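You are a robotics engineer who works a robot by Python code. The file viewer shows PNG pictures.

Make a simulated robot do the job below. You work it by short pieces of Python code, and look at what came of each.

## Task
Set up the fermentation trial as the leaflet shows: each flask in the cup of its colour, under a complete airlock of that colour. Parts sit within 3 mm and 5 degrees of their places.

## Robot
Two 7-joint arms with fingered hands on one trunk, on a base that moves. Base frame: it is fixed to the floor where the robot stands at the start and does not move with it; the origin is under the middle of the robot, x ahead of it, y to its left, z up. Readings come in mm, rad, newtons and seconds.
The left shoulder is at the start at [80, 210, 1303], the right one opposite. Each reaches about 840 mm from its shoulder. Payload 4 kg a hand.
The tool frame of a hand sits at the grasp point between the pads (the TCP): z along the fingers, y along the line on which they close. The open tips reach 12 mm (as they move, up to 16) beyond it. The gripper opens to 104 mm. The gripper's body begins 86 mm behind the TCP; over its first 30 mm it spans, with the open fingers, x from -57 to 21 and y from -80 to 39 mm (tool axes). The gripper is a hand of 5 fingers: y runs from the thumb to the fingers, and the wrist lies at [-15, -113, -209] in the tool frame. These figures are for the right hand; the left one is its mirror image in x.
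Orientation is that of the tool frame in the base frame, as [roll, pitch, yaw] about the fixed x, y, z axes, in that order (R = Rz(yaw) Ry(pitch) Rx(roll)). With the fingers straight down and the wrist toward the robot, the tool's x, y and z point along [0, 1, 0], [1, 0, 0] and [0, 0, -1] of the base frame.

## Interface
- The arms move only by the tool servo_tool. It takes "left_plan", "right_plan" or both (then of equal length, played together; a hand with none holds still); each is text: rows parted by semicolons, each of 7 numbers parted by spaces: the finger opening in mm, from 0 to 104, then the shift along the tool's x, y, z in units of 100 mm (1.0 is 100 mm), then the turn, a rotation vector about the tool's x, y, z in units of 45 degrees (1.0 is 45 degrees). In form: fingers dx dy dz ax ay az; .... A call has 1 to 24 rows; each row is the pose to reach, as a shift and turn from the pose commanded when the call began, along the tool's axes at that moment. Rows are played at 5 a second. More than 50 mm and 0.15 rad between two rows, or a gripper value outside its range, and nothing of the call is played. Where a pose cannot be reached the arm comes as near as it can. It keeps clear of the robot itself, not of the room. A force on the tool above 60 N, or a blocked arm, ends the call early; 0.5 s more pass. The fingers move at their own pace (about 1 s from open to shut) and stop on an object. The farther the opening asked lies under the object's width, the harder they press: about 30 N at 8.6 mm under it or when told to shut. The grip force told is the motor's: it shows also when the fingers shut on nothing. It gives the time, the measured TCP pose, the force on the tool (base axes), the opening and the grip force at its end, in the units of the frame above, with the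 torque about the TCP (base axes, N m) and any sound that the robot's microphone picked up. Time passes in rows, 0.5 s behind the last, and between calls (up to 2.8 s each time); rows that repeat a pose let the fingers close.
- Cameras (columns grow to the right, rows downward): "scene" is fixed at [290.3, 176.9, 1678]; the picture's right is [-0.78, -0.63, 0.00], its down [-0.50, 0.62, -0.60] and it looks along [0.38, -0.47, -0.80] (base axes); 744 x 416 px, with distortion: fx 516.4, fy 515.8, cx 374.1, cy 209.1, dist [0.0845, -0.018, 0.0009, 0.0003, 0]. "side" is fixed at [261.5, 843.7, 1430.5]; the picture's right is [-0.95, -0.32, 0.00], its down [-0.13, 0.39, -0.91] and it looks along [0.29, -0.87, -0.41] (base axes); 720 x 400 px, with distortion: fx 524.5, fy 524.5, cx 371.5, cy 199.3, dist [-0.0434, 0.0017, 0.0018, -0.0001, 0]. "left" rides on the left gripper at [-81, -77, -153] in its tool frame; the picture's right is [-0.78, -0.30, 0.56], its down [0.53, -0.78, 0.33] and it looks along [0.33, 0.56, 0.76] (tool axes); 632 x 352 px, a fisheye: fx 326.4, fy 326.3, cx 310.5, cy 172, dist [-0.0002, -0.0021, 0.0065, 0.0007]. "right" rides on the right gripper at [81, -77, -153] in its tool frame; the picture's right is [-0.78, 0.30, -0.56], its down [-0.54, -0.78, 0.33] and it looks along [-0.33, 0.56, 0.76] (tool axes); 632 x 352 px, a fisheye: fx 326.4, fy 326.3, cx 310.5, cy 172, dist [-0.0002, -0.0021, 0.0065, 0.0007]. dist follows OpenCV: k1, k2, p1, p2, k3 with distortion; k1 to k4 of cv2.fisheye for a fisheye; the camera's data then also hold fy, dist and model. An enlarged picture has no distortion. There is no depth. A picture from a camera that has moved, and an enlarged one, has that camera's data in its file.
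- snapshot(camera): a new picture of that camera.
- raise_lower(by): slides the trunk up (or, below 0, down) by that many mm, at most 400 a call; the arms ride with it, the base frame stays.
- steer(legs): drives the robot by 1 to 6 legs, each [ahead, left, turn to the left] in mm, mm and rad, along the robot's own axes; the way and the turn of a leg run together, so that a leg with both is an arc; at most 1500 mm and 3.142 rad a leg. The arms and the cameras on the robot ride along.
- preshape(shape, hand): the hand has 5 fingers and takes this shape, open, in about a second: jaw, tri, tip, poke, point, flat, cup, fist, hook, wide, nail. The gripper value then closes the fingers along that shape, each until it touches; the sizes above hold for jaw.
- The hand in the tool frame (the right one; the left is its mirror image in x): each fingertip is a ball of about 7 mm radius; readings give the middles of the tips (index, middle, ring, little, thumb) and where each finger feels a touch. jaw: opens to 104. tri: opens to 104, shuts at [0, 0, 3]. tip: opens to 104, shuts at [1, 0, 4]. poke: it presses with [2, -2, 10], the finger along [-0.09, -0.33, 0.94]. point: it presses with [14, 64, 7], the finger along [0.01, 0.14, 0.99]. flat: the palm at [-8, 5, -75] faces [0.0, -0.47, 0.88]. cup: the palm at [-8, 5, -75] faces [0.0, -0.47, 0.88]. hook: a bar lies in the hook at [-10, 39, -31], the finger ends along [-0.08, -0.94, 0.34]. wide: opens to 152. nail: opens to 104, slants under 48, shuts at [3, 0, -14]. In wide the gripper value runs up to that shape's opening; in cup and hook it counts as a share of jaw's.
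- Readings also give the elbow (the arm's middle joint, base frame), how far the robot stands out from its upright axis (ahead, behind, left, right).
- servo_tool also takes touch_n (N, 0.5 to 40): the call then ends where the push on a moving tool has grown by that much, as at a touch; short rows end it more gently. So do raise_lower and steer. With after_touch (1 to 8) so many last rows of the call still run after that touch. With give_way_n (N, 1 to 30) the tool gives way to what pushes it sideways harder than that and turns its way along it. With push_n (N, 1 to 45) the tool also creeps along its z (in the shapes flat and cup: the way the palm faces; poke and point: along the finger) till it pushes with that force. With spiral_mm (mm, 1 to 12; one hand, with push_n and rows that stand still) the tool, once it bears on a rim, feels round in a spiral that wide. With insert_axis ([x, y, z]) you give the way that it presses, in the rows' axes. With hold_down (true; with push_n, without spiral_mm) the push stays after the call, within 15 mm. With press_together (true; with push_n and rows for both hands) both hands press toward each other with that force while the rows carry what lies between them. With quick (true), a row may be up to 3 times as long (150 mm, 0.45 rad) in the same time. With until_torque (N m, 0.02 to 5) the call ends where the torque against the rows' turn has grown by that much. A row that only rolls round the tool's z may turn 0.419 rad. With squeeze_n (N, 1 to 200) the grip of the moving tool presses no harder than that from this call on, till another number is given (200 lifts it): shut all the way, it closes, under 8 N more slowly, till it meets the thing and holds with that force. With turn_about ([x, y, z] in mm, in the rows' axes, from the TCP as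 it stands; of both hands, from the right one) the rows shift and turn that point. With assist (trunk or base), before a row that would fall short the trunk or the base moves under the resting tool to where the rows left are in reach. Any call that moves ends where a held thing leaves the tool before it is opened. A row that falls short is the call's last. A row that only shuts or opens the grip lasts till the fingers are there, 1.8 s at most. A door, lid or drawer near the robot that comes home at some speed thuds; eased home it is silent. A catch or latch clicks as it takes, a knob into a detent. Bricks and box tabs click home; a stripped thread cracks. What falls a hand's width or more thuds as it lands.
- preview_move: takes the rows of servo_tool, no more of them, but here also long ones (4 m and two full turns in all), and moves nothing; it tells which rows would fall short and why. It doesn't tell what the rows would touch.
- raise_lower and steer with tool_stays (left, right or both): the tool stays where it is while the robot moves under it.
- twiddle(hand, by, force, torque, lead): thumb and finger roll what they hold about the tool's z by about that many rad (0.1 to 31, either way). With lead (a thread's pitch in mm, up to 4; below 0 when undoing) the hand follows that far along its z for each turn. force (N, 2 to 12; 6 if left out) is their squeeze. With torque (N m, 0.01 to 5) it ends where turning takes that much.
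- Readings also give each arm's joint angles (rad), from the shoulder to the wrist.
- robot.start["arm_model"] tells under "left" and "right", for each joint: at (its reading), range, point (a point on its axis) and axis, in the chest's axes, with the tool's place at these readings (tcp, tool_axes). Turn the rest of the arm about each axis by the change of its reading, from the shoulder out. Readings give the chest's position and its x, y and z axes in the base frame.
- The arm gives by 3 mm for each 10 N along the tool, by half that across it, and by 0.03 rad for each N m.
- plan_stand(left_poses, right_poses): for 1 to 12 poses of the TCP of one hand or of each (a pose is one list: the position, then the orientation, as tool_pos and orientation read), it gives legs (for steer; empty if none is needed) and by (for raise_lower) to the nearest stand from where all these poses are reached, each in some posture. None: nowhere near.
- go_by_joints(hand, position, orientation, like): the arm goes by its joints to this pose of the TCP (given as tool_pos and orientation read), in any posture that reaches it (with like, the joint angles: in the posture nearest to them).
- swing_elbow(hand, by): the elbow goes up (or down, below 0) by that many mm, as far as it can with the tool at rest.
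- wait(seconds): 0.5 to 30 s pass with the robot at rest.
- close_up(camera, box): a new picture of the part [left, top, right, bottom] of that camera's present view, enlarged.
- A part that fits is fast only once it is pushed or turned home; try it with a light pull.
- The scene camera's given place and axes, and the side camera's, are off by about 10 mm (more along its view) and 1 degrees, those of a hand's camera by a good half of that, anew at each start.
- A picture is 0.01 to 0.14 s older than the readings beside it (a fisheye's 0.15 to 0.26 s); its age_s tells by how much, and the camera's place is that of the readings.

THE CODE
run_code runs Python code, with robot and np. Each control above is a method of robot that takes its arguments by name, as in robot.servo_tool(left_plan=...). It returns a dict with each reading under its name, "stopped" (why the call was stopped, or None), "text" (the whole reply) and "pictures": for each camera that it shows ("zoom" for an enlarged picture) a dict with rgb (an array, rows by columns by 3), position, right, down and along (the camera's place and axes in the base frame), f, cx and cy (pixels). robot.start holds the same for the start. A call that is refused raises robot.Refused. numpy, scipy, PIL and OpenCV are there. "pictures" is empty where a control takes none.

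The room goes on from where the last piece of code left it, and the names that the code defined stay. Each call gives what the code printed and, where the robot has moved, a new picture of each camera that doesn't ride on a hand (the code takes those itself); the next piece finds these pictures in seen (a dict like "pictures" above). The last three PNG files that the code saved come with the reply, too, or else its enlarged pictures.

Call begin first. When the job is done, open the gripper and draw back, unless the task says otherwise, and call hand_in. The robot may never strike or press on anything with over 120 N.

Request:
begin()

```text
The code runs in /workdir/runs/start0.
t: 0.0
left_tool_pos: [476.9, 122.4, 1107.7]
left_orientation: [-3.141, -0.001, 1.571]
left_contact_force: [0.4, -0.4, -0.2]
left_wrist_torque: [0.01, -0.02, -0.01]
left_opening: 103.7
left_gripper_force: 0.1
left_shape: jaw
left_fingertips: [[-6.6, 58.0, 3.4], [10.7, 58.5, 4.0], [27.7, 59.9, 0.0], [43.0, 57.1, -19.0], [-0.6, -59.3, 1.8]]
left_joint angles: [-0.201, 0.627, -0.063, 2.0, -0.133, -1.993, 0.169]
left_elbow: [236.6, 179.1, 1045.4]
right_tool_pos: [329.4, -274.8, 1049.4]
right_orientation: [3.141, 0.0, 1.57]
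right_contact_force: [0.0, -0.2, 0.3]
right_wrist_torque: [0.0, -0.01, -0.01]
right_opening: 103.7
right_gripper_force: 0.1
right_shape: jaw
right_fingertips: [[5.5, 58.4, 3.1], [-11.2, 59.6, 3.9], [-27.6, 58.6, 0.3], [-43.3, 56.8, -19.0], [0.6, -59.4, 1.9]]
right_joint angles: [0.178, 0.061, 0.365, 2.468, 0.319, -1.936, -0.342]
right_elbow: [78.4, -202.2, 1002.7]
trunk travel left (down, up): [-678.0, 162.0]
robot x, y, heading: [1.1, -0.2, 0.001]
stands out: [553.0, 270.0, 286.0, 337.0]
chest position: [2.5, -1.1, 1302.7]
chest axes: [[1.0, 0.0, -0.0019], [0.0, 1.0, 0.0003], [0.0019, -0.0003, 1.0]]
at 0 s; pictures: scene, side
```

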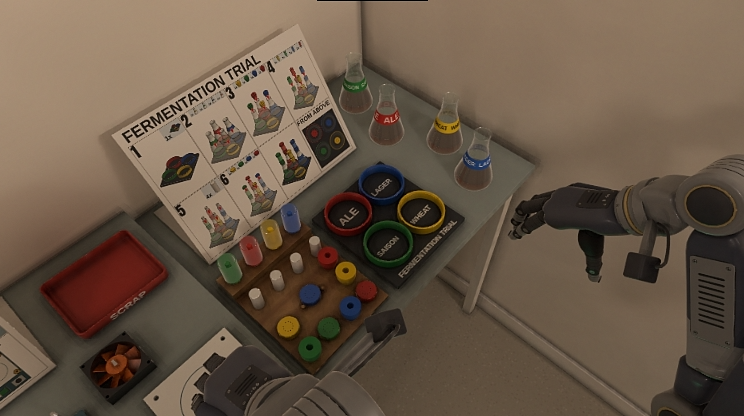

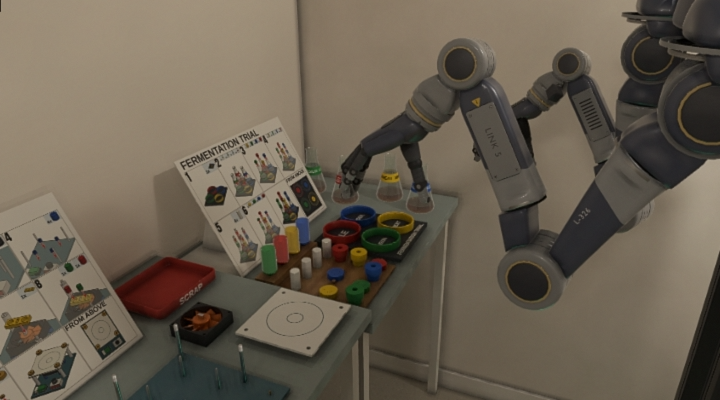

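```python
from PIL import Image
import time
def save(p,name,scale=1):
    im=Image.fromarray(p['rgb'].astype(np.uint8))
    if scale!=1: im=im.resize((int(im.width*scale),int(im.height*scale)),Image.LANCZOS)
    im.save(name)
r=robot.close_up(camera='scene',box=[100,15,370,270]); save(r['pictures']['zoom'],'a.png'); print(r['text']); print({k:v for k,v in r['pictures']['zoom'].items() if k!='rgb'}, r['pictures']['zoom']['rgb'].shape)
r=robot.close_up(camera='scene',box=[205,190,400,380]); save(r['pictures']['zoom'],'b.png')
r=robot.close_up(camera='scene',box=[300,40,510,300]); save(r['pictures']['zoom'],'c.png')
print(robot.start.keys())
print(robot.start['arm_model'])
```

```text
1.65 times; it has an f, cx and cy of its own
{'position': array([ 290.3,  176.9, 1678. ]), 'right': array([-0.7778, -0.6285,  0.    ]), 'down': array([-0.5027,  0.6221, -0.6003]), 'along': array([ 0.3773, -0.4669, -0.7998]), 'f': 850.3, 'cx': 596.1, 'cy': 316.5, 'age_s': 0.038} (417, 744, 3)
dict_keys(['stopped', 'text', 't', 'left_tool_pos', 'left_orientation', 'left_contact_force', 'left_wrist_torque', 'left_opening', 'left_gripper_force', 'left_shape', 'left_fingertips', 'left_joint angles', 'left_elbow', 'right_tool_pos', 'right_orientation', 'right_contact_force', 'right_wrist_torque', 'right_opening', 'right_gripper_force', 'right_shape', 'right_fingertips', 'right_joint angles', 'right_elbow', 'trunk travel left (down, up)', 'robot x, y, heading', 'stands out', 'chest position', 'chest axes', 'pictures', 'arm_model'])
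{'left': {'at': [-0.20001, 0.62622, -0.06248, 2.0005, -0.13212, -1.99386, 0.16895], 'range': [[-1.8675, 1.8675], [-1.15192, 2.16421], [-2.56563, 2.56563], [0.03491, 2.56563], [-2.86234, 2.86234], [-2.00713, 2.00713], [-3.00197, 3.00197]], 'point': [[77.4, 210.5, 70.2], [77.6, 210.4, 0.2], [129.4, 199.9, -72.7], [234.7, 179.9, -254.3], [262.7, 169.2, -160.9], [358.3, 138.0, 16.6], [400.6, 137.9, -39.2]], 'axis': [[-0.0019, 0.0003, 1.0], [-0.1987, -0.9801, 0.0], [-0.5759, 0.1167, 0.8092], [-0.2478, -0.9681, -0.0367], [-0.4684, 0.1529, -0.8702], [-0.134, -0.9858, -0.1011], [-0.6041, 0.0003, 0.7969]], 'slides': [False, False, False, False, False, False, False], 'tcp': [472.3, 122.9, -192.3], 'tool_axes': [[0.0, 1.0, -0.0004], [1.0, 0.0, 0.0028], [0.0028, -0.0004, -1.0]]}, 'right': {'at': [0.17802, 0.06126, 0.36512, 2.46755, 0.31922, -1.93609, -0.34261], 'range': [[-1.8675, 1.8675], [-1.15192, 2.16421], [-2.56563, 2.56563], [0.03491, 2.56563], [-2.86234, 2.86234], [-2.00713, 2.00713], [-3.00197, 3.00197]], 'point': [[77.4, -209.5, 70.3], [77.6, -209.6, 0.3], [83.1, -210.6, -89.5], [79.1, -202.6, -300.3], [111.5, -224.5, -210.3], [210.4, -288.5, -43.8], [252.7, -288.6, -99.6]], 'axis': [[0.0019, -0.0003, -1.0], [-0.1771, -0.9842, 0.0], [0.0621, -0.0112, -0.998], [-0.5162, -0.8562, -0.0225], [0.4847, -0.3137, 0.8165], [-0.2686, -0.9418, -0.2024], [0.6043, -0.0011, -0.7968]], 'slides': [False, False, False, False, False, False, False], 'tcp': [324.5, -273.7, -252.7], 'tool_axes': [[0.001, 1.0, -0.0006], [1.0, -0.001, 0.0031], [0.0031, -0.0006, -1.0]]}}
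at 0 s; pictures: a.png, b.png, c.png
```

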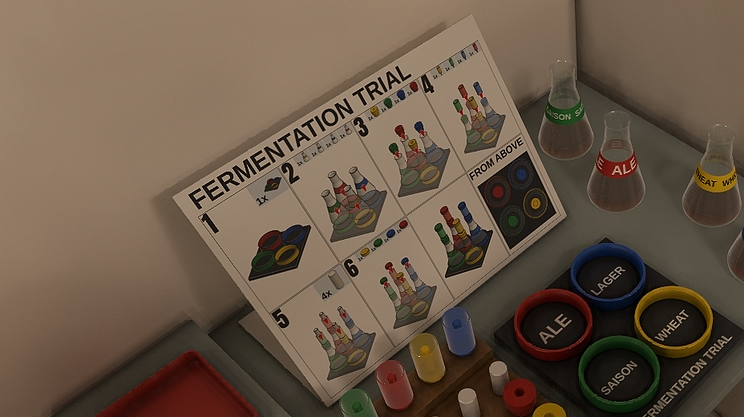

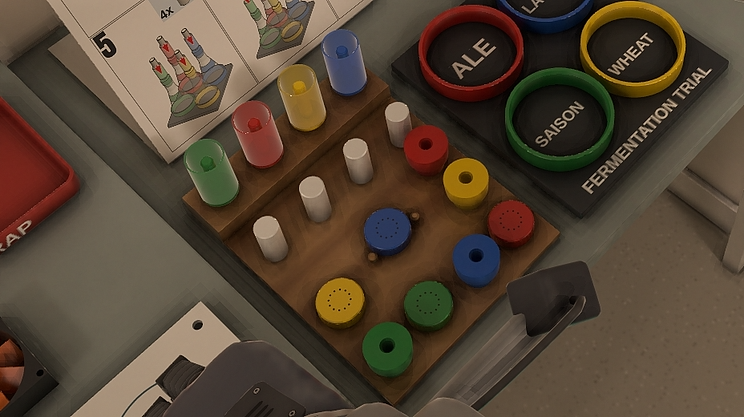

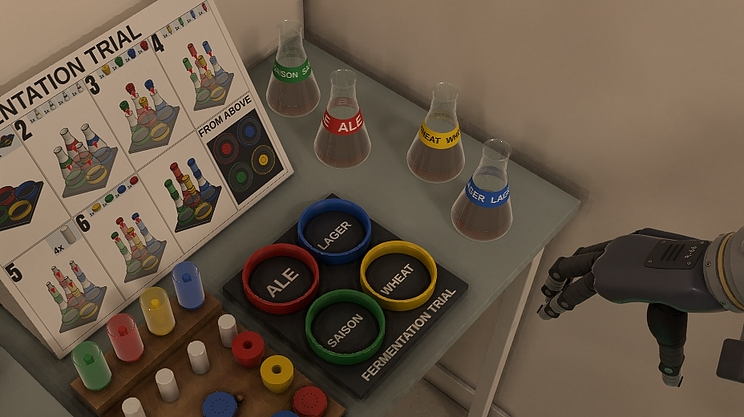

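```python
def zoom(cam,box,name=None):
    r=robot.close_up(camera=cam,box=box); p=r['pictures']['zoom']
    if name: save(p,name)
    return p
def montage(ps,name,cols=2):
    h,w=ps[0]['rgb'].shape[:2]
    rows=(len(ps)+cols-1)//cols
    M=np.zeros((rows*h,cols*w,3),np.uint8)
    for i,p in enumerate(ps):
        a=p['rgb'][:h,:w]
        M[(i//cols)*h:(i//cols)*h+a.shape[0],(i%cols)*w:(i%cols)*w+a.shape[1]]=a
    Image.fromarray(M).save(name)
montage([zoom('scene',b) for b in ([110,105,230,195],[165,85,285,175],[205,55,325,145],[245,35,365,125])],'a.png')
montage([zoom('scene',b) for b in ([150,170,270,260],[195,145,315,235],[235,115,355,205],[265,95,385,185])],'b.png')
montage([zoom('side',b) for b in ([175,115,335,205],[195,185,335,275],[245,215,405,305],[300,135,460,225])],'c.png')
```

```text
at 0 s; pictures: a.png, b.png, c.png
```

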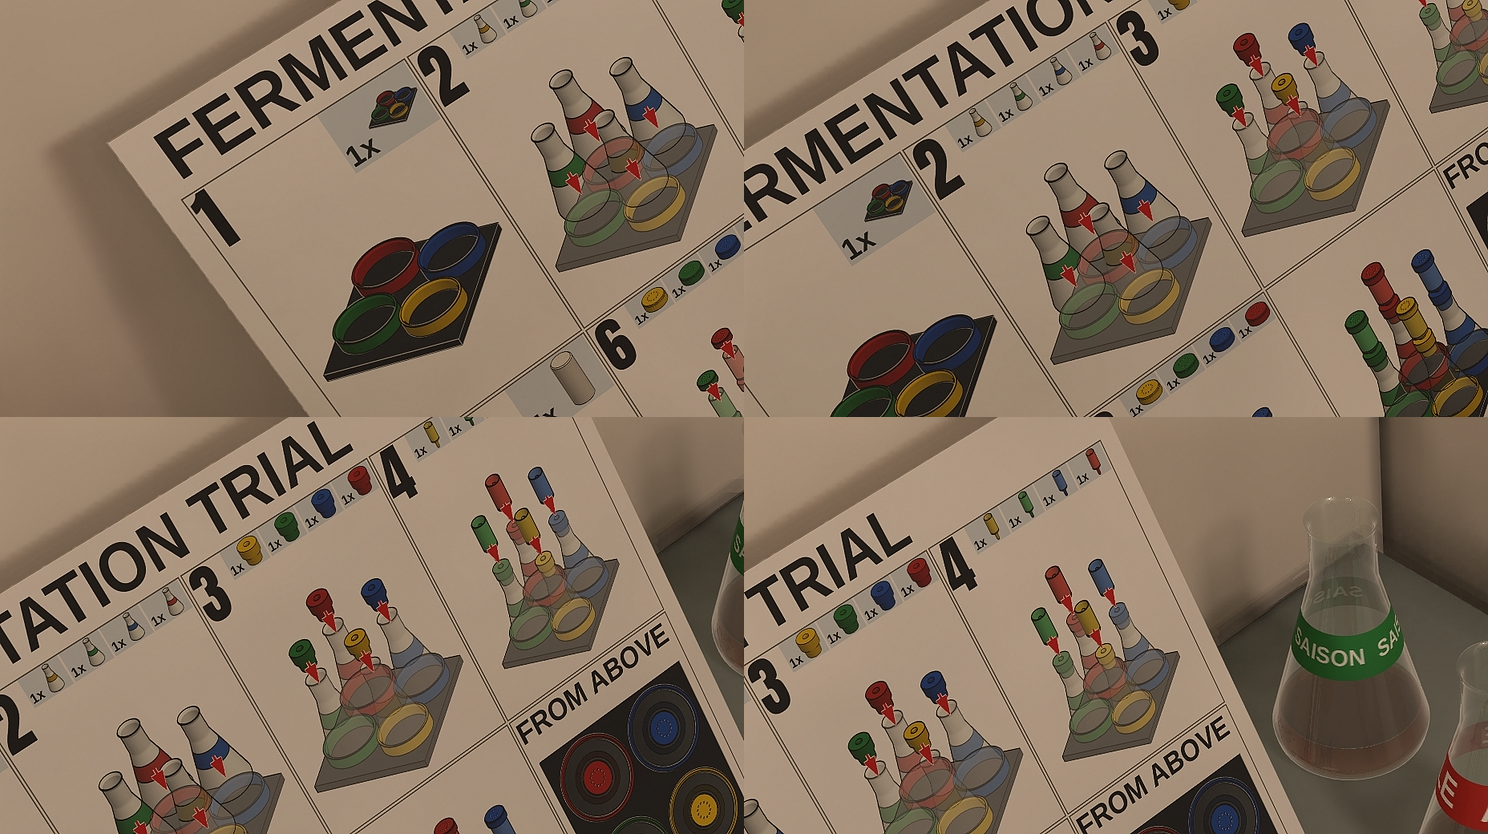

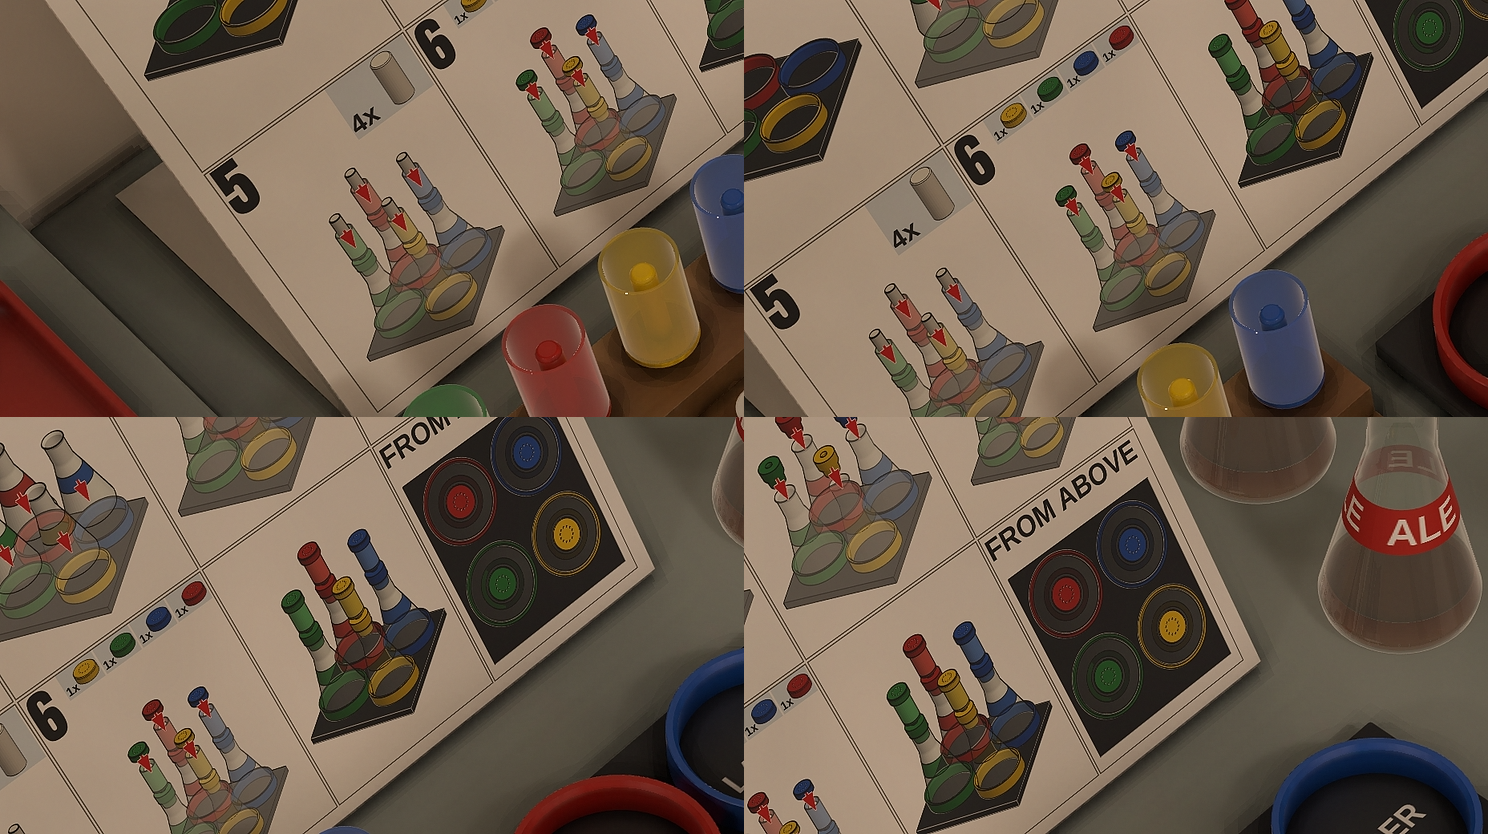

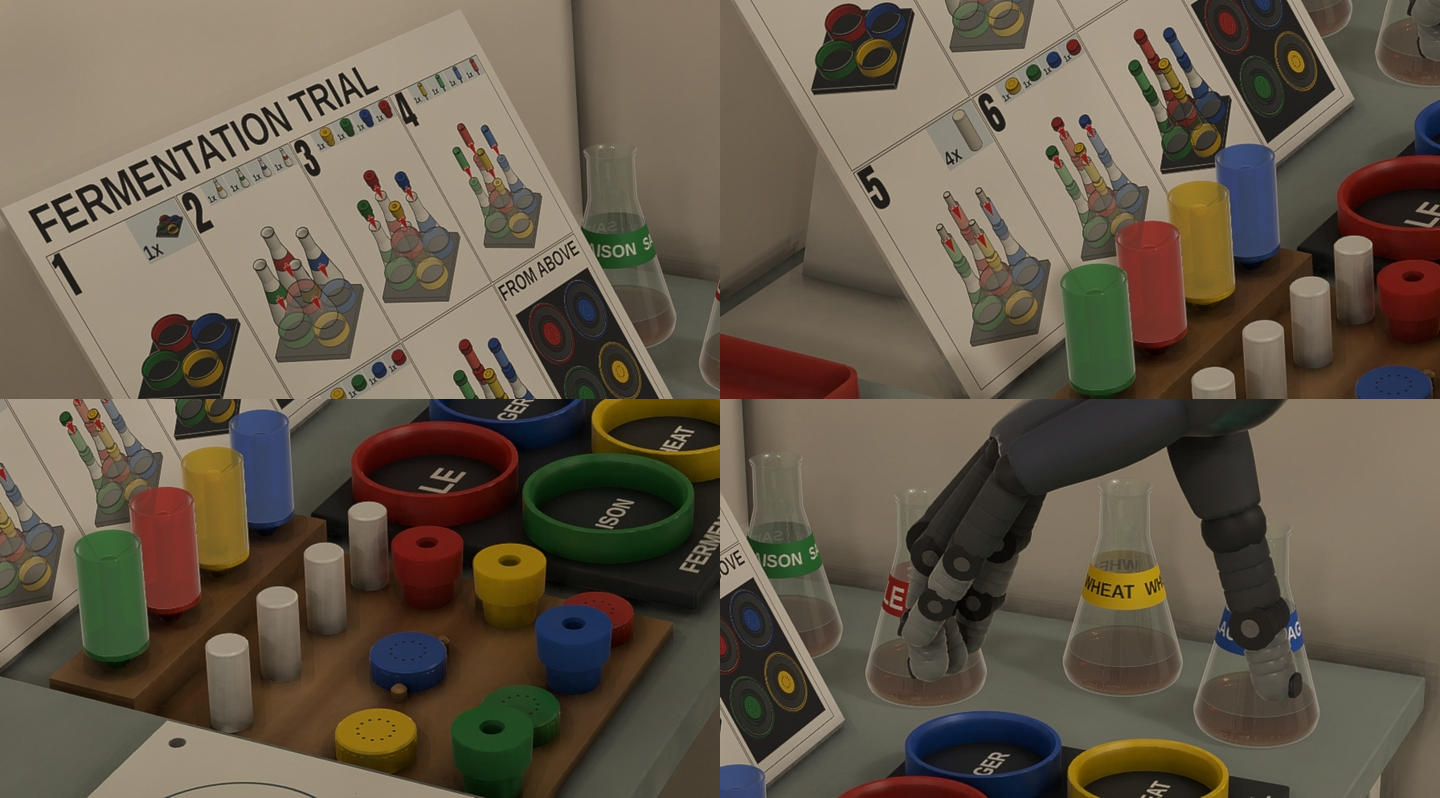

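```python
montage([zoom('scene',b) for b in ([210,200,334,270],[240,245,364,315],[260,295,384,365],[290,235,414,305])],'a.png')
montage([zoom('side',b) for b in ([255,215,375,282],[290,245,410,312],[310,195,430,262],[330,150,450,217])],'b.png')
l=robot.snapshot(camera='left'); r=robot.snapshot(camera='right')
print(l['text']); print({k:v for k,v in l['pictures']['left'].items() if k!='rgb'})
print({k:v for k,v in robot.start['pictures']['scene'].items() if k!='rgb'})
montage([l['pictures']['left'],r['pictures']['right']],'c.png')
```

```text
taken
{'position': array([ 399.6,   42.2, 1262.1]), 'right': array([-0.2972, -0.7767, -0.5554]), 'down': array([-0.7771,  0.5347, -0.3319]), 'along': array([ 0.5547,  0.333 , -0.7625]), 'f': 326.4, 'cx': 310.5, 'cy': 172.0, 'fy': 326.3, 'dist': array([-0.0002, -0.0021,  0.0065,  0.0007]), 'model': 'fisheye', 'age_s': 0.219}
{'position': array([ 290.3,  176.9, 1678. ]), 'right': array([-0.7778, -0.6285,  0.    ]), 'down': array([-0.5027,  0.6221, -0.6003]), 'along': array([ 0.3773, -0.4669, -0.7998]), 'f': 516.4, 'cx': 374.1, 'cy': 209.1, 'fy': 515.8, 'dist': array([ 0.0845, -0.018 ,  0.0009,  0.0003,  0.    ]), 'model': 'radial', 'age_s': 0.038}
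at 0 s; pictures: a.png, b.png, c.png
```

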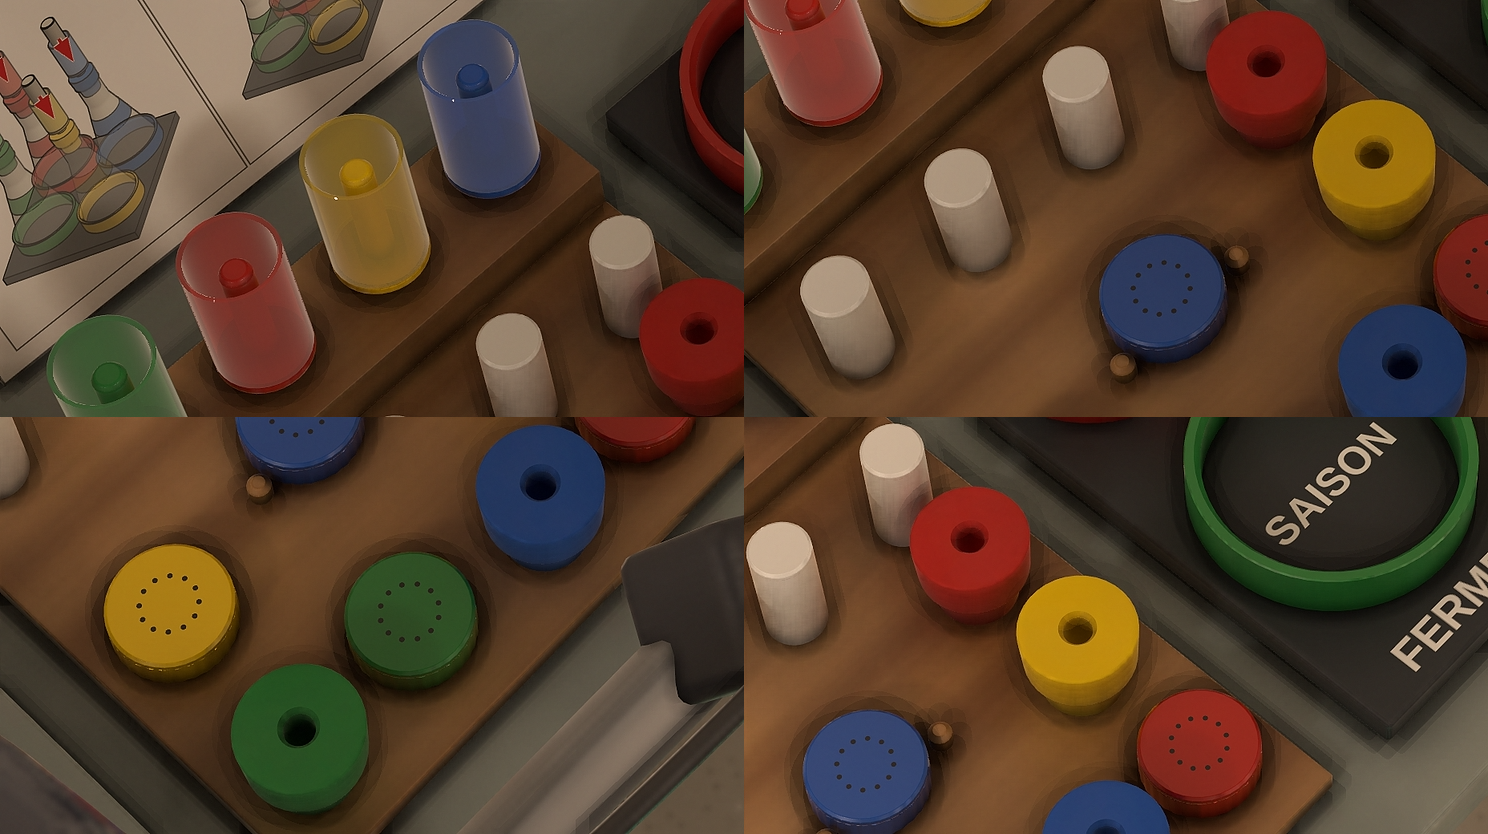

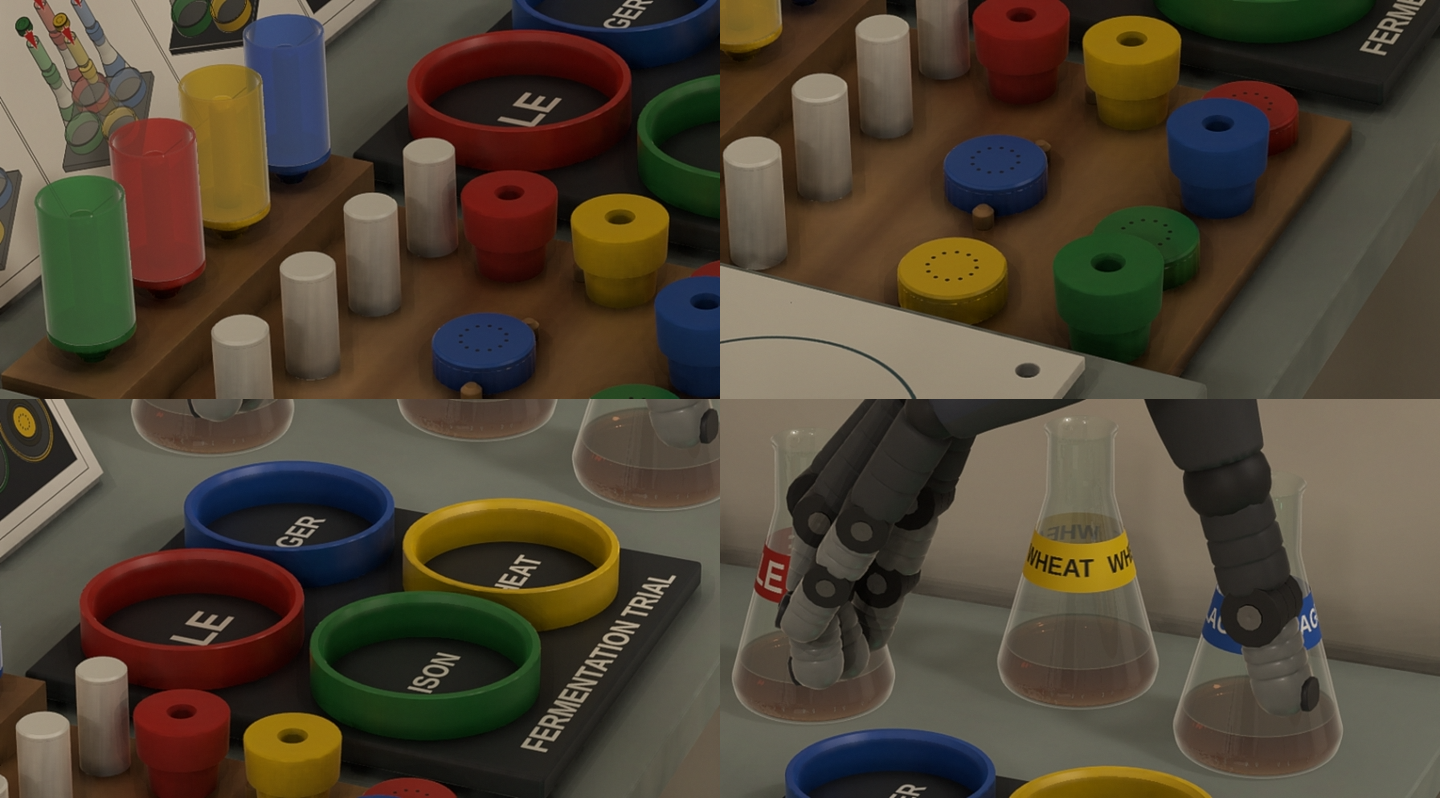

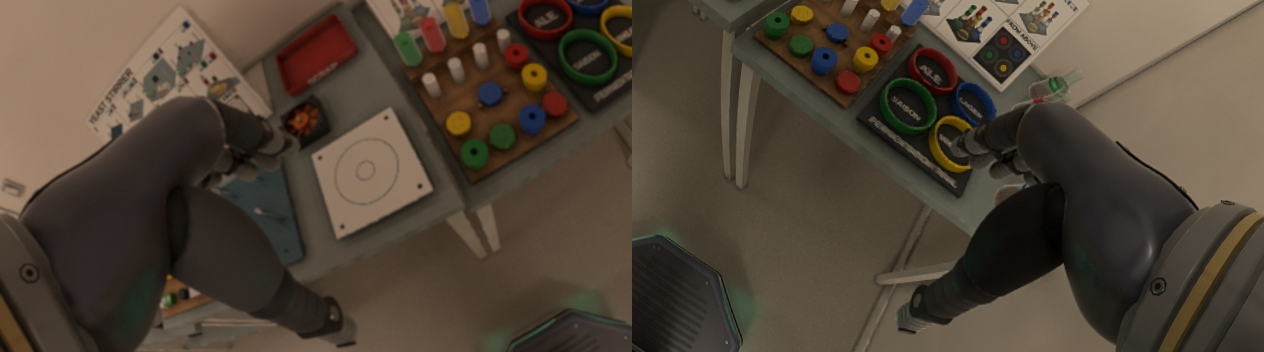

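```python
import cv2
from scipy.spatial.transform import Rotation as Rot
from scipy.optimize import least_squares
np.set_printoptions(precision=1,suppress=True,linewidth=160)
def camR(p): return np.array([p['right'],p['down'],p['along']],float).T
def cray(p,uv):
    uv=np.array(uv,float).reshape(-1,1,2)
    K=np.array([[p['f'],0,p['cx']],[0,p.get('fy',p['f']),p['cy']],[0,0,1]])
    if 'dist' in p and p.get('model')=='fisheye': x=cv2.fisheye.undistortPoints(uv,K,np.array(p['dist']).reshape(4,1))
    elif 'dist' in p: x=cv2.undistortPoints(uv,K,np.array(p['dist']))
    else: x=cv2.undistortPoints(uv,K,None)
    x=x.reshape(-1,2); d=np.c_[x,np.ones(len(x))]
    return d/np.linalg.norm(d,axis=1)[:,None]
def ray(p,uv): 
    d=cray(p,uv)@camR(p).T
    return np.array(p['position'],float), d[0] if len(d)==1 else d
def cproj(p,Xc):
    Xc=np.array(Xc,float).reshape(-1,3)
    K=np.array([[p['f'],0,p['cx']],[0,p.get('fy',p['f']),p['cy']],[0,0,1]])
    if 'dist' in p and p.get('model')=='fisheye': u=cv2.fisheye.projectPoints(Xc.reshape(-1,1,3),np.zeros(3),np.zeros(3),K,np.array(p['dist']).reshape(4,1))[0].reshape(-1,2)
    elif 'dist' in p: u=cv2.projectPoints(Xc,np.zeros(3),np.zeros(3),K,np.array(p['dist']))[0].reshape(-1,2)
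    else: u=Xc[:,:2]/Xc[:,2:]*p['f']+[p['cx'],p['cy']]
    return u
def proj(p,X):
    X=np.array(X,float).reshape(-1,3)
    u=cproj(p,(X-p['position'])@camR(p))
    return u[0] if len(u)==1 else u
def tri(obs):
    A=np.zeros((3,3));b=np.zeros(3)
    rs=[ray(p,uv) for p,uv in obs]
    for o,d in rs:
        M=np.eye(3)-np.outer(d,d);A+=M;b+=M@o
    X=np.linalg.solve(A,b)
    return X,[float(np.round(np.linalg.norm(np.cross(X-o,d)),1)) for o,d in rs]
def onz(p,uv,z):
    o,d=ray(p,uv); return o+d*(z-o[2])/d[2]
SC=robot.start['pictures']['scene']; SD=robot.start['pictures']['side']
L0=l['pictures']['left'];R0=r['pictures']['right']
save(SC,'a.png',2); save(SD,'b.png',2)
pts={'bung_g':((310,347),(354,288),(474,151),(776-632,22)),'bung_r':((328,255),(340,248),(517,53),(883-632,41)),'bung_y':((346,271),(358,253),(535,75),(865-632,57)),'bung_b':((350.5,305),(374,267),(533,118),(824-632,60)),'cap_y':((288,326),(329,289),(457,122),(802-632,13))}
for k,v in pts.items():
    print(k,tri([(SC,v[0]),(SD,v[1])]),tri([(L0,v[2]),(R0,v[3])]))
```

```text
bung_g (array([593.9, -25.4, 814.5]), [2.2, 2.2]) (array([589.6, -13.2, 816.2]), [0.8, 0.8])
bung_r (array([ 692.9, -185.2,  809.6]), [6.0, 6.0]) (array([ 679.2, -169.4,  827.6]), [0.3, 0.3])
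bung_y (array([ 644.4, -181.7,  805.9]), [5.0, 5.0]) (array([ 629.4, -164. ,  823.7]), [1.6, 1.6])
bung_b (array([ 589.3, -132.3,  806.6]), [6.4, 6.4]) (array([ 578.8, -116.1,  818. ]), [0.2, 0.2])
cap_y (array([657.2, -34.2, 794.1]), [4.3, 4.3]) (array([657.6, -21.5, 794.5]), [0.1, 0.1])
at 0 s; pictures: a.png, b.png
```

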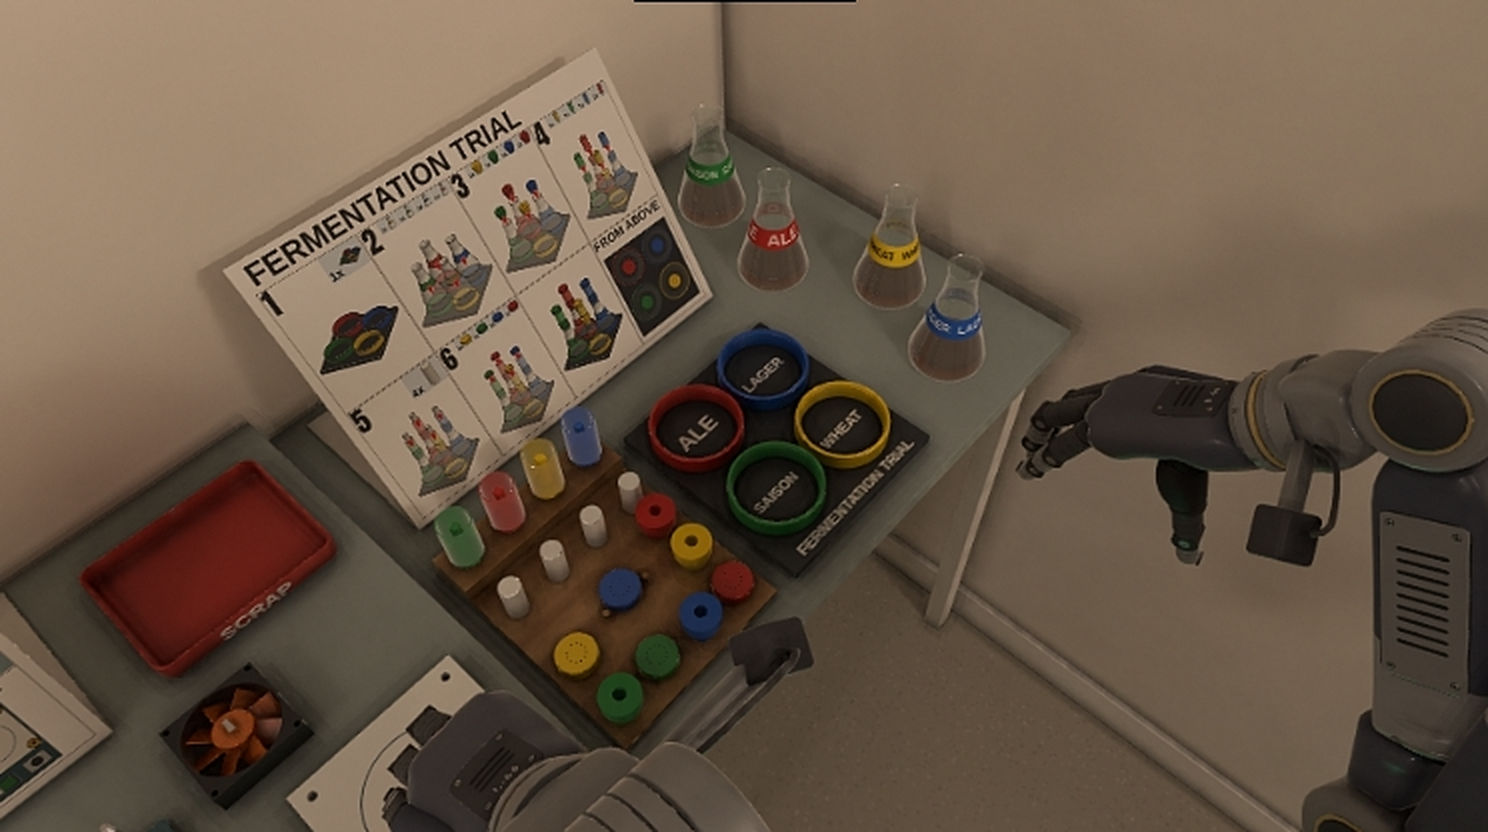

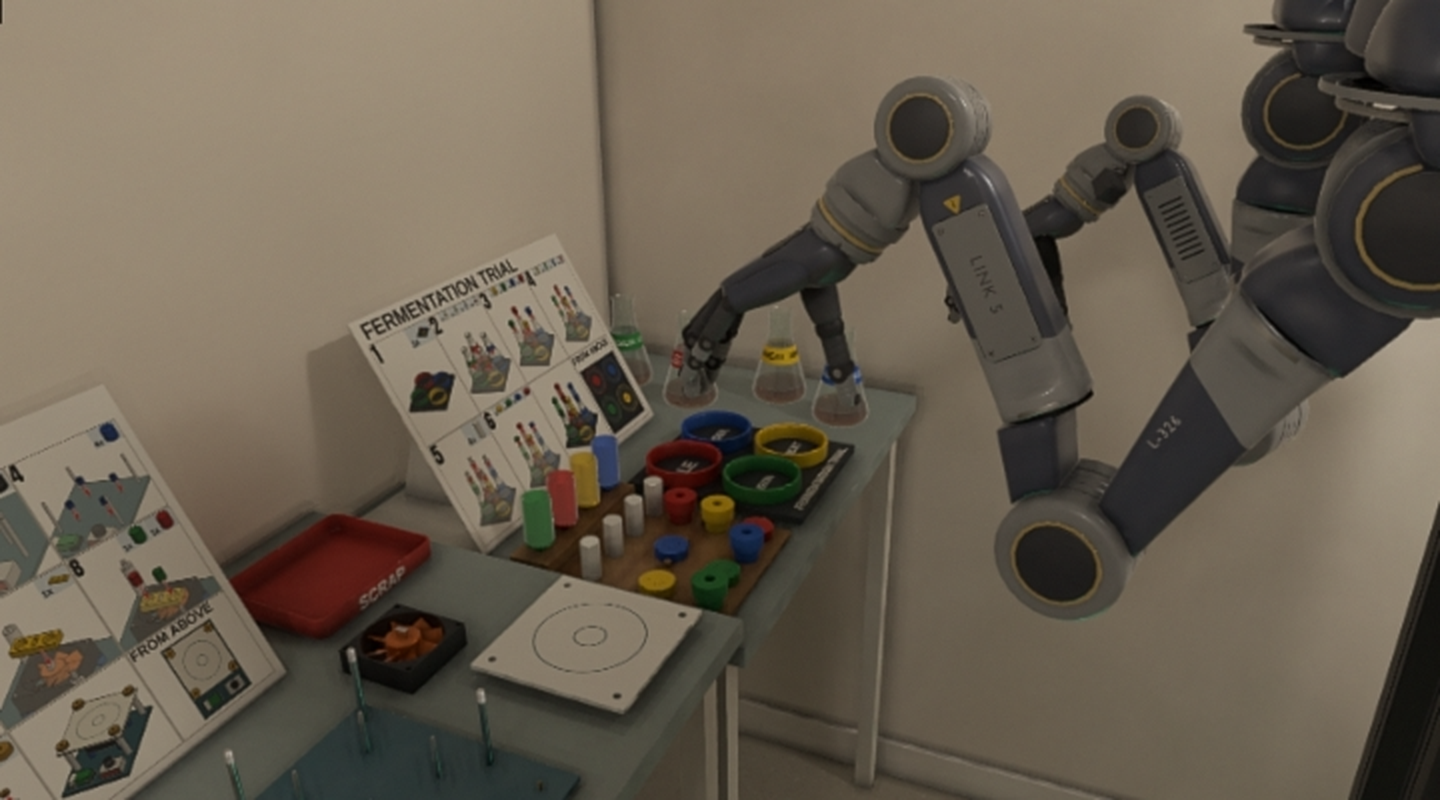

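```python
pts={'fl_g_top':((704,112),(624,297)),'fl_r_top':((773,176),(683,313)),'fl_y_top':((901,193),(781,308)),'fl_b_top':((965,265),(845,328)),
'cup_r':((696,422),(684,456)),'cup_g':((776,482),(762,472)),'cup_b':((763,363),(717,425)),'cup_y':((842,417),(791,437)),
'table_corner':((1072,327),(916,394)),'leaf_TL':((224,268),(348,325)),'leaf_TR':((596,48),(555,234)),'leaf_BL':((420,526),(484,551)),'leaf_BR':((712,296),(654,412)),
'body_g':((455,524),(537,495)),'body_r':((498,489),(561,475)),'body_y':((539,455),(584,457)),'body_b':((578,423),(605,439)),
'fl1':((511,586),(590,541)),'fl4':((629,482),(653,481)),'plate':((446,655),(565,577))}
for k,v in pts.items():
    print(k,tri([(SC,np.array(v[0])/2),(SD,np.array(v[1])/2)]))
for k,uv in {'back corner':(727,130),'tc':(1072,327),'front':(640,760),'board1':(776,594),'board2':(628,745),'tray1':(797,575),'tray2':(929,438),'tray3':(762,323),'tray4':(624,440)}.items():
    print(k,onz(SC,np.array(uv)/2,765))
print(onz(SC,(950/2,592/2),0),onz(SC,(1270/2,820/2),0),onz(SD,(743/2,725/2),0),onz(SD,(1100/2,800/2),0))
```

```text
fl_g_top (array([ 950.3, -578.5,  917.9]), [16.8, 16.8])
fl_r_top (array([ 835.4, -554.1,  907.4]), [9.6, 9.6])
fl_y_top (array([ 702.4, -616.5,  910.3]), [12.9, 12.9])
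fl_b_top (array([ 590.9, -570.4,  905.8]), [12.6, 12.6])
cup_r (array([ 732.4, -293.5,  805.9]), [8.1, 8.1])
cup_g (array([ 623.1, -289.1,  802.1]), [7.3, 7.3])
cup_b (array([ 727.4, -402.5,  803.3]), [9.8, 9.8])
cup_y (array([ 617.3, -396.9,  803.4]), [8.9, 8.9])
table_corner (array([ 500.2, -708. ,  754.5]), [11.9, 11.9])
leaf_TL (array([1020.8,  -39.2, 1044.8]), [7.3, 7.3])
leaf_TR (array([ 995.8, -463.1, 1043.4]), [12.6, 12.6])
leaf_BL (array([875.8, -36. , 783.9]), [5.2, 5.2])
leaf_BR (array([ 848.7, -459.6,  781.7]), [10.7, 10.7])
body_g (array([797.7, -36. , 870.6]), [3.6, 3.6])
body_r (array([794.7, -85.5, 871. ]), [4.2, 4.2])
body_y (array([ 792.2, -136.1,  870.3]), [5.4, 5.4])
body_b (array([ 788.9, -185.6,  871.5]), [5.8, 5.8])
fl1 (array([737. , -35.9, 824. ]), [3.9, 3.9])
fl4 (array([ 728.6, -186.8,  823.4]), [6.2, 6.2])
plate (array([725.8,  46.1, 832. ]), [5.3, 5.3])
back corner [1058.8 -727.2  765. ]
tc [ 509.9 -699.1  765. ]
front [558.9  -4.3 765. ]
board1 [ 564.7 -205.9  765. ]
board2 [576.1  -7.3 765. ]
tray1 [ 561.3 -235.3  765. ]
tray2 [ 551.3 -458.6  765. ]
tray3 [ 797.2 -476.4  765. ]
tray4 [ 807.4 -248.2  765. ]
[ 555.1 -726.7    0. ] [ -26.3 -705.9    0. ] [ 779.6 -701.     0. ] [ 100.8 -715.3    0. ]
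at 0 s; pictures: none, as the robot has not moved
```

```python
ST=dict(robot.start)
LOG=[]
def upd(r):
    for k,v in r.items():
        if k not in('pictures',): ST[k]=v
    return r
def pose(h): return np.array(ST[h+'_tool_pos'],float), Rot.from_euler('xyz',ST[h+'_orientation']).as_matrix()
def Rdown(yaw=0,tilt=0,roll=0):
    # yaw deg: direction of tool y (thumb->fingers) from +x ; tilt: fingers lean forward (about tool x); roll about tool y
    R0=np.array([[0,1,0],[1,0,0],[0,0,-1.]]).T
    return Rot.from_euler('z',yaw,degrees=True).as_matrix()@R0@Rot.from_euler('x',-tilt,degrees=True).as_matrix()@Rot.from_euler('y',roll,degrees=True).as_matrix()
def eul(R): return [float(x) for x in Rot.from_matrix(R).as_euler('xyz')]
def P6(p,R): return [float(x) for x in p]+eul(R)
def rd(t=0.5): return upd(robot.wait(seconds=t))
def show(h='right'):
    p,R=pose(h)
    print(h,'t',ST['t'],'p',p,'z',np.round(R[:,2]*1000)/10,'yaw',round(np.degrees(np.arctan2(R[1,1],R[0,1])),1),'F',ST[h+'_contact_force'],'T',ST[h+'_wrist_torque'],'open',ST[h+'_opening'],'grip',ST[h+'_gripper_force'],'elbow',ST[h+'_elbow'],'stop',ST.get('stopped'))
r=rd(); print(r['text'])
print(robot.plan_stand(right_poses=[P6([940,-560,900],Rdown(-10)),P6([580,-550,900],Rdown(0)),P6([720,-275,920],Rdown(0)),P6([612,-385,920],Rdown(0))])['text'])
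print(robot.plan_stand(right_poses=[P6([790,-20,860],Rdown(0)),P6([590,-15,800],Rdown(0)),P6([720,-275,1050],Rdown(0)),P6([612,-385,1050],Rdown(0))])['text'])
```

```text
t: 0.5
left_tool_pos: [477.3, 122.3, 1108.7]
left_orientation: [-3.141, -0.001, 1.571]
left_contact_force: [0.0, 0.4, 0.8]
left_mean force: [0.01, 0.21, 0.13]
left_wrist_torque: [0.0, 0.0, -0.03]
left_opening: 103.7
left_gripper_force: 0.1
left_shape: jaw
left_fingertips: [[-6.6, 58.0, 3.4], [10.7, 58.5, 4.0], [27.7, 59.9, 0.0], [43.0, 57.1, -19.0], [-0.6, -59.3, 1.8]]
left_joint angles: [-0.201, 0.628, -0.063, 2.0, -0.133, -1.997, 0.169]
left_elbow: [238.3, 179.9, 1049.9]
right_tool_pos: [329.1, -275.1, 1049.9]
right_orientation: [-3.14, 0.0, 1.57]
right_contact_force: [-0.4, -0.3, -0.1]
right_mean force: [0.14, 0.37, -0.3]
right_wrist_torque: [-0.01, 0.01, 0.02]
right_opening: 103.7
right_gripper_force: 0.0
right_shape: jaw
right_fingertips: [[5.5, 58.4, 3.1], [-11.2, 59.6, 3.9], [-27.6, 58.6, 0.3], [-43.3, 56.8, -19.0], [0.6, -59.4, 1.9]]
right_joint angles: [0.18, 0.065, 0.367, 2.468, 0.319, -1.941, -0.344]
right_elbow: [82.9, -203.8, 999.8]
trunk travel left (down, up): [-678.0, 162.0]
robot x, y, heading: [1.1, -0.2, 0.001]
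stands out: [552.0, 270.0, 286.0, 337.0]
chest position: [2.6, -1.2, 1302.7]
chest axes: [[1.0, 0.0, -0.0019], [0.0, 1.0, 0.0004], [0.0019, -0.0004, 1.0]]
legs: [[300.0, -300.0, 0.0]]
by: 0.0
legs: [[150.0, 75.0, 0.0]]
by: -100.0
at 1 s; pictures: scene, side
```

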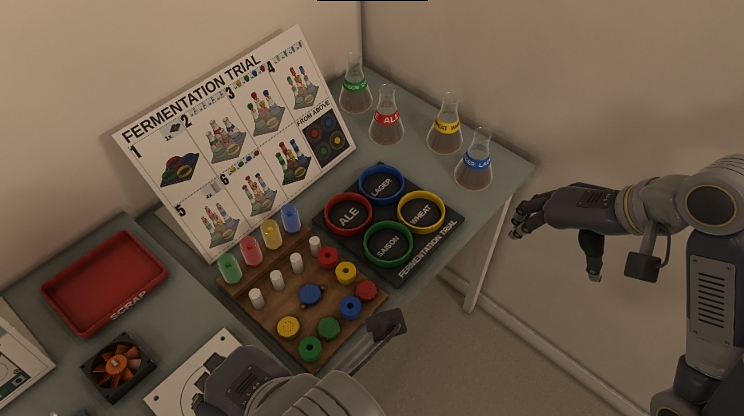

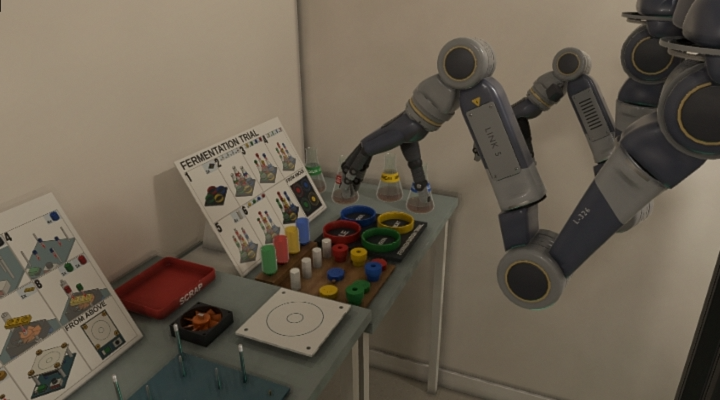

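```python
AM=robot.start['arm_model']
def fk(h,q,chest=None,CR=None,allp=False):
    m=AM[h]; R=np.eye(3); t=np.zeros(3); pts=[]
    for i in range(7):
        a=np.array(m['axis'][i]);a=a/np.linalg.norm(a); p=np.array(m['point'][i])
        pts.append(R@p+t)
        Ri=Rot.from_rotvec(a*(q[i]-m['at'][i])).as_matrix()
        t=t+R@(p-Ri@p); R=R@Ri
    p=R@np.array(m['tcp'])+t; Rt=R@np.array(m['tool_axes']).T
    if chest is None: chest=np.array(ST['chest position']); CR=np.array(ST['chest axes']).T
    if CR is None: CR=np.eye(3)
    p=CR@p+chest; Rt=CR@Rt; pts=np.array(pts)@CR.T+chest
    return (p,Rt,pts) if allp else (p,Rt)
def ik(h,p,R,q0,chest=None,CR=None,w=2.0):
    rg=np.array(AM[h]['range']); q0=np.clip(q0,rg[:,0]+0.03,rg[:,1]-0.03)
    def f(q):
        pp,RR=fk(h,q,chest,CR)
        return np.r_[pp-p,200*Rot.from_matrix(RR@R.T).as_rotvec(),w*(q-q0)]
    s=least_squares(f,q0,bounds=(rg[:,0]+0.02,rg[:,1]-0.02))
    return s.x,np.linalg.norm(s.fun[:6])
q=np.array(ST['right_joint angles']); print(fk('right',q,allp=True)); 
np.set_printoptions(precision=2)
for base,hd,z in (((250,-200),0,1303),((250,-250),0,1303),((220,-150),-15,1303),((280,-200),0,1303),((280,-200),0,1250)):
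    print(base,hd,z)
    CR=Rot.from_euler('z',hd,degrees=True).as_matrix()
    for p,yaw in (([940,-560,900],-20),([825,-535,900],-15),([692,-597,900],-20),([580,-550,900],-20),([720,-275,920],0),([612,-275,920],0),([612,-385,1000],0)):
        qq,e=ik('right',np.array(p),Rdown(yaw),np.array([0,1.0,0.5,1.5,0,-1.5,0]),np.array([*base,z]),CR,w=0.5)
        print('  ',p,round(e,1),qq,fk('right',qq,np.array([*base,z]),CR,True)[2][3].round())
np.set_printoptions(precision=1)
```

```text
(array([ 326.3, -275.6, 1049.8]), array([[ 0.,  1.,  0.],
       [ 1., -0., -0.],
       [-0.,  0., -1.]]), array([[  80.1, -210.7, 1372.8],
       [  80.2, -210.8, 1302.8],
       [  85.9, -211.8, 1213. ],
       [  82.3, -203.9, 1002.2],
       [ 114.4, -225.8, 1092.2],
       [ 212.7, -290.2, 1259. ],
       [ 254.8, -290.3, 1203.1]]))
(250, -200) 0 1303
   [940, -560, 900] 0.0 [ 0.12  0.88  0.35  0.69 -0.28 -0.9   0.01] [ 547. -429. 1099.]
   [825, -535, 900] 0.0 [-0.03  0.48  0.46  1.35 -0.1  -1.14 -0.17] [ 449. -397. 1029.]
   [692, -597, 900] 0.0 [ 0.05  0.15  0.58  1.73  0.1  -1.24 -0.31] [ 357. -400. 1004.]
   [580, -550, 900] 0.0 [ 0.13 -0.33  0.43  2.09  0.25 -1.15 -0.17] [ 215. -387. 1025.]
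   [720, -275, 920] 0.0 [-0.49  0.17  0.1   1.77 -0.25 -1.33  0.37] [ 354. -394. 1004.]
   [612, -275, 920] 0.0 [-0.5  -0.16 -0.1   2.07 -0.37 -1.36  0.57] [ 269. -444. 1010.]
   [612, -385, 1000] 0.0 [-0.26 -0.11  0.19  2.35 -0.02 -1.6   0.07] [ 277. -419. 1007.]
(250, -250) 0 1303
   [940, -560, 900] 0.0 [ 0.02  0.84  0.34  0.76 -0.32 -0.93  0.13] [ 539. -457. 1089.]
   [825, -535, 900] 0.0 [-0.14  0.43  0.41  1.39 -0.16 -1.15 -0.02] [ 436. -437. 1024.]
   [692, -597, 900] 0.0 [-0.04  0.06  0.48  1.81  0.03 -1.22 -0.1 ] [ 327. -450. 1003.]
   [580, -550, 900] 0.0 [ 0.05 -0.43  0.27  2.16  0.06 -1.1   0.08] [ 187. -447. 1038.]
   [720, -275, 920] 0.0 [-0.59  0.24  0.05  1.68 -0.33 -1.36  0.51] [ 370. -430. 1007.]
   [612, -275, 920] 0.0 [-0.62 -0.04 -0.15  1.98 -0.44 -1.45  0.72] [ 303. -481. 1004.]
   [612, -385, 1000] 0.0 [-0.4  -0.07  0.06  2.32 -0.2  -1.63  0.26] [ 290. -474. 1005.]
(220, -150) -15 1303
   [940, -560, 900] 32.6 [-0.    1.21  0.28  0.05 -0.36 -0.52  0.14] [ 507. -438. 1179.]
   [825, -535, 900] 0.0 [-0.1   0.79  0.33  0.85 -0.13 -0.97 -0.17] [ 439. -398. 1078.]
   [692, -597, 900] 0.0 [-0.03  0.45  0.44  1.37  0.01 -1.17 -0.34] [ 356. -391. 1026.]
   [580, -550, 900] 0.0 [-0.08  0.05  0.43  1.82  0.15 -1.24 -0.26] [ 238. -364. 1003.]
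   [720, -275, 920] 0.0 [-0.56  0.39  0.11  1.49 -0.16 -1.25  0.19] [ 332. -342. 1018.]
   [612, -275, 920] 0.0 [-0.55  0.06 -0.02  1.88 -0.19 -1.32  0.3 ] [ 239. -374. 1003.]
   [612, -385, 1000] 0.0 [-0.34  0.2   0.2   2.06  0.04 -1.61 -0.12] [ 280. -366. 1005.]
(280, -200) 0 1303
   [940, -560, 900] 0.0 [ 0.08  0.77  0.39  0.89 -0.24 -0.97 -0.04] [ 553. -418. 1075.]
   [825, -535, 900] 0.0 [-0.05  0.38  0.47  1.47 -0.06 -1.18 -0.18] [ 453. -396. 1019.]
   [692, -597, 900] 0.0 [ 0.07  0.06  0.59  1.82  0.16 -1.25 -0.32] [ 359. -399. 1003.]
   [580, -550, 900] 0.0 [ 0.19 -0.44  0.43  2.15  0.32 -1.11 -0.23] [ 218. -374. 1039.]
   [720, -275, 920] 0.0 [-0.5   0.08  0.05  1.86 -0.27 -1.35  0.42] [ 360. -407. 1003.]
   [612, -275, 920] 0.0 [-0.5  -0.26 -0.17  2.14 -0.43 -1.36  0.63] [ 276. -459. 1018.]
   [612, -385, 1000] 0.0 [-0.24 -0.24  0.15  2.44 -0.03 -1.56  0.1 ] [ 270. -428. 1016.]
(280, -200) 0 1250
   [940, -560, 900] 0.0 [ 0.07  0.81  0.38  1.   -0.25 -1.13 -0.05] [ 563. -417. 1031.]
   [825, -535, 900] 0.0 [-0.04  0.46  0.46  1.57 -0.09 -1.34 -0.19] [ 474. -396.  973.]
   [692, -597, 900] 0.0 [ 0.08  0.16  0.61  1.93  0.12 -1.45 -0.33] [ 390. -401.  952.]
   [580, -550, 900] 0.0 [ 0.2  -0.34  0.49  2.28  0.33 -1.35 -0.23] [ 245. -377.  974.]
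   [720, -275, 920] 0.0 [-0.51  0.18  0.07  1.96 -0.27 -1.54  0.36] [ 386. -392.  952.]
   [612, -275, 920] 0.0 [-0.56 -0.14 -0.14  2.26 -0.41 -1.59  0.57] [ 307. -444.  956.]
   [612, -385, 1000] 0.0 [-0.29  0.03  0.22  2.51 -0.05 -1.9   0.03] [ 347. -408.  950.]
at 1 s; pictures: none, as the robot has not moved
```

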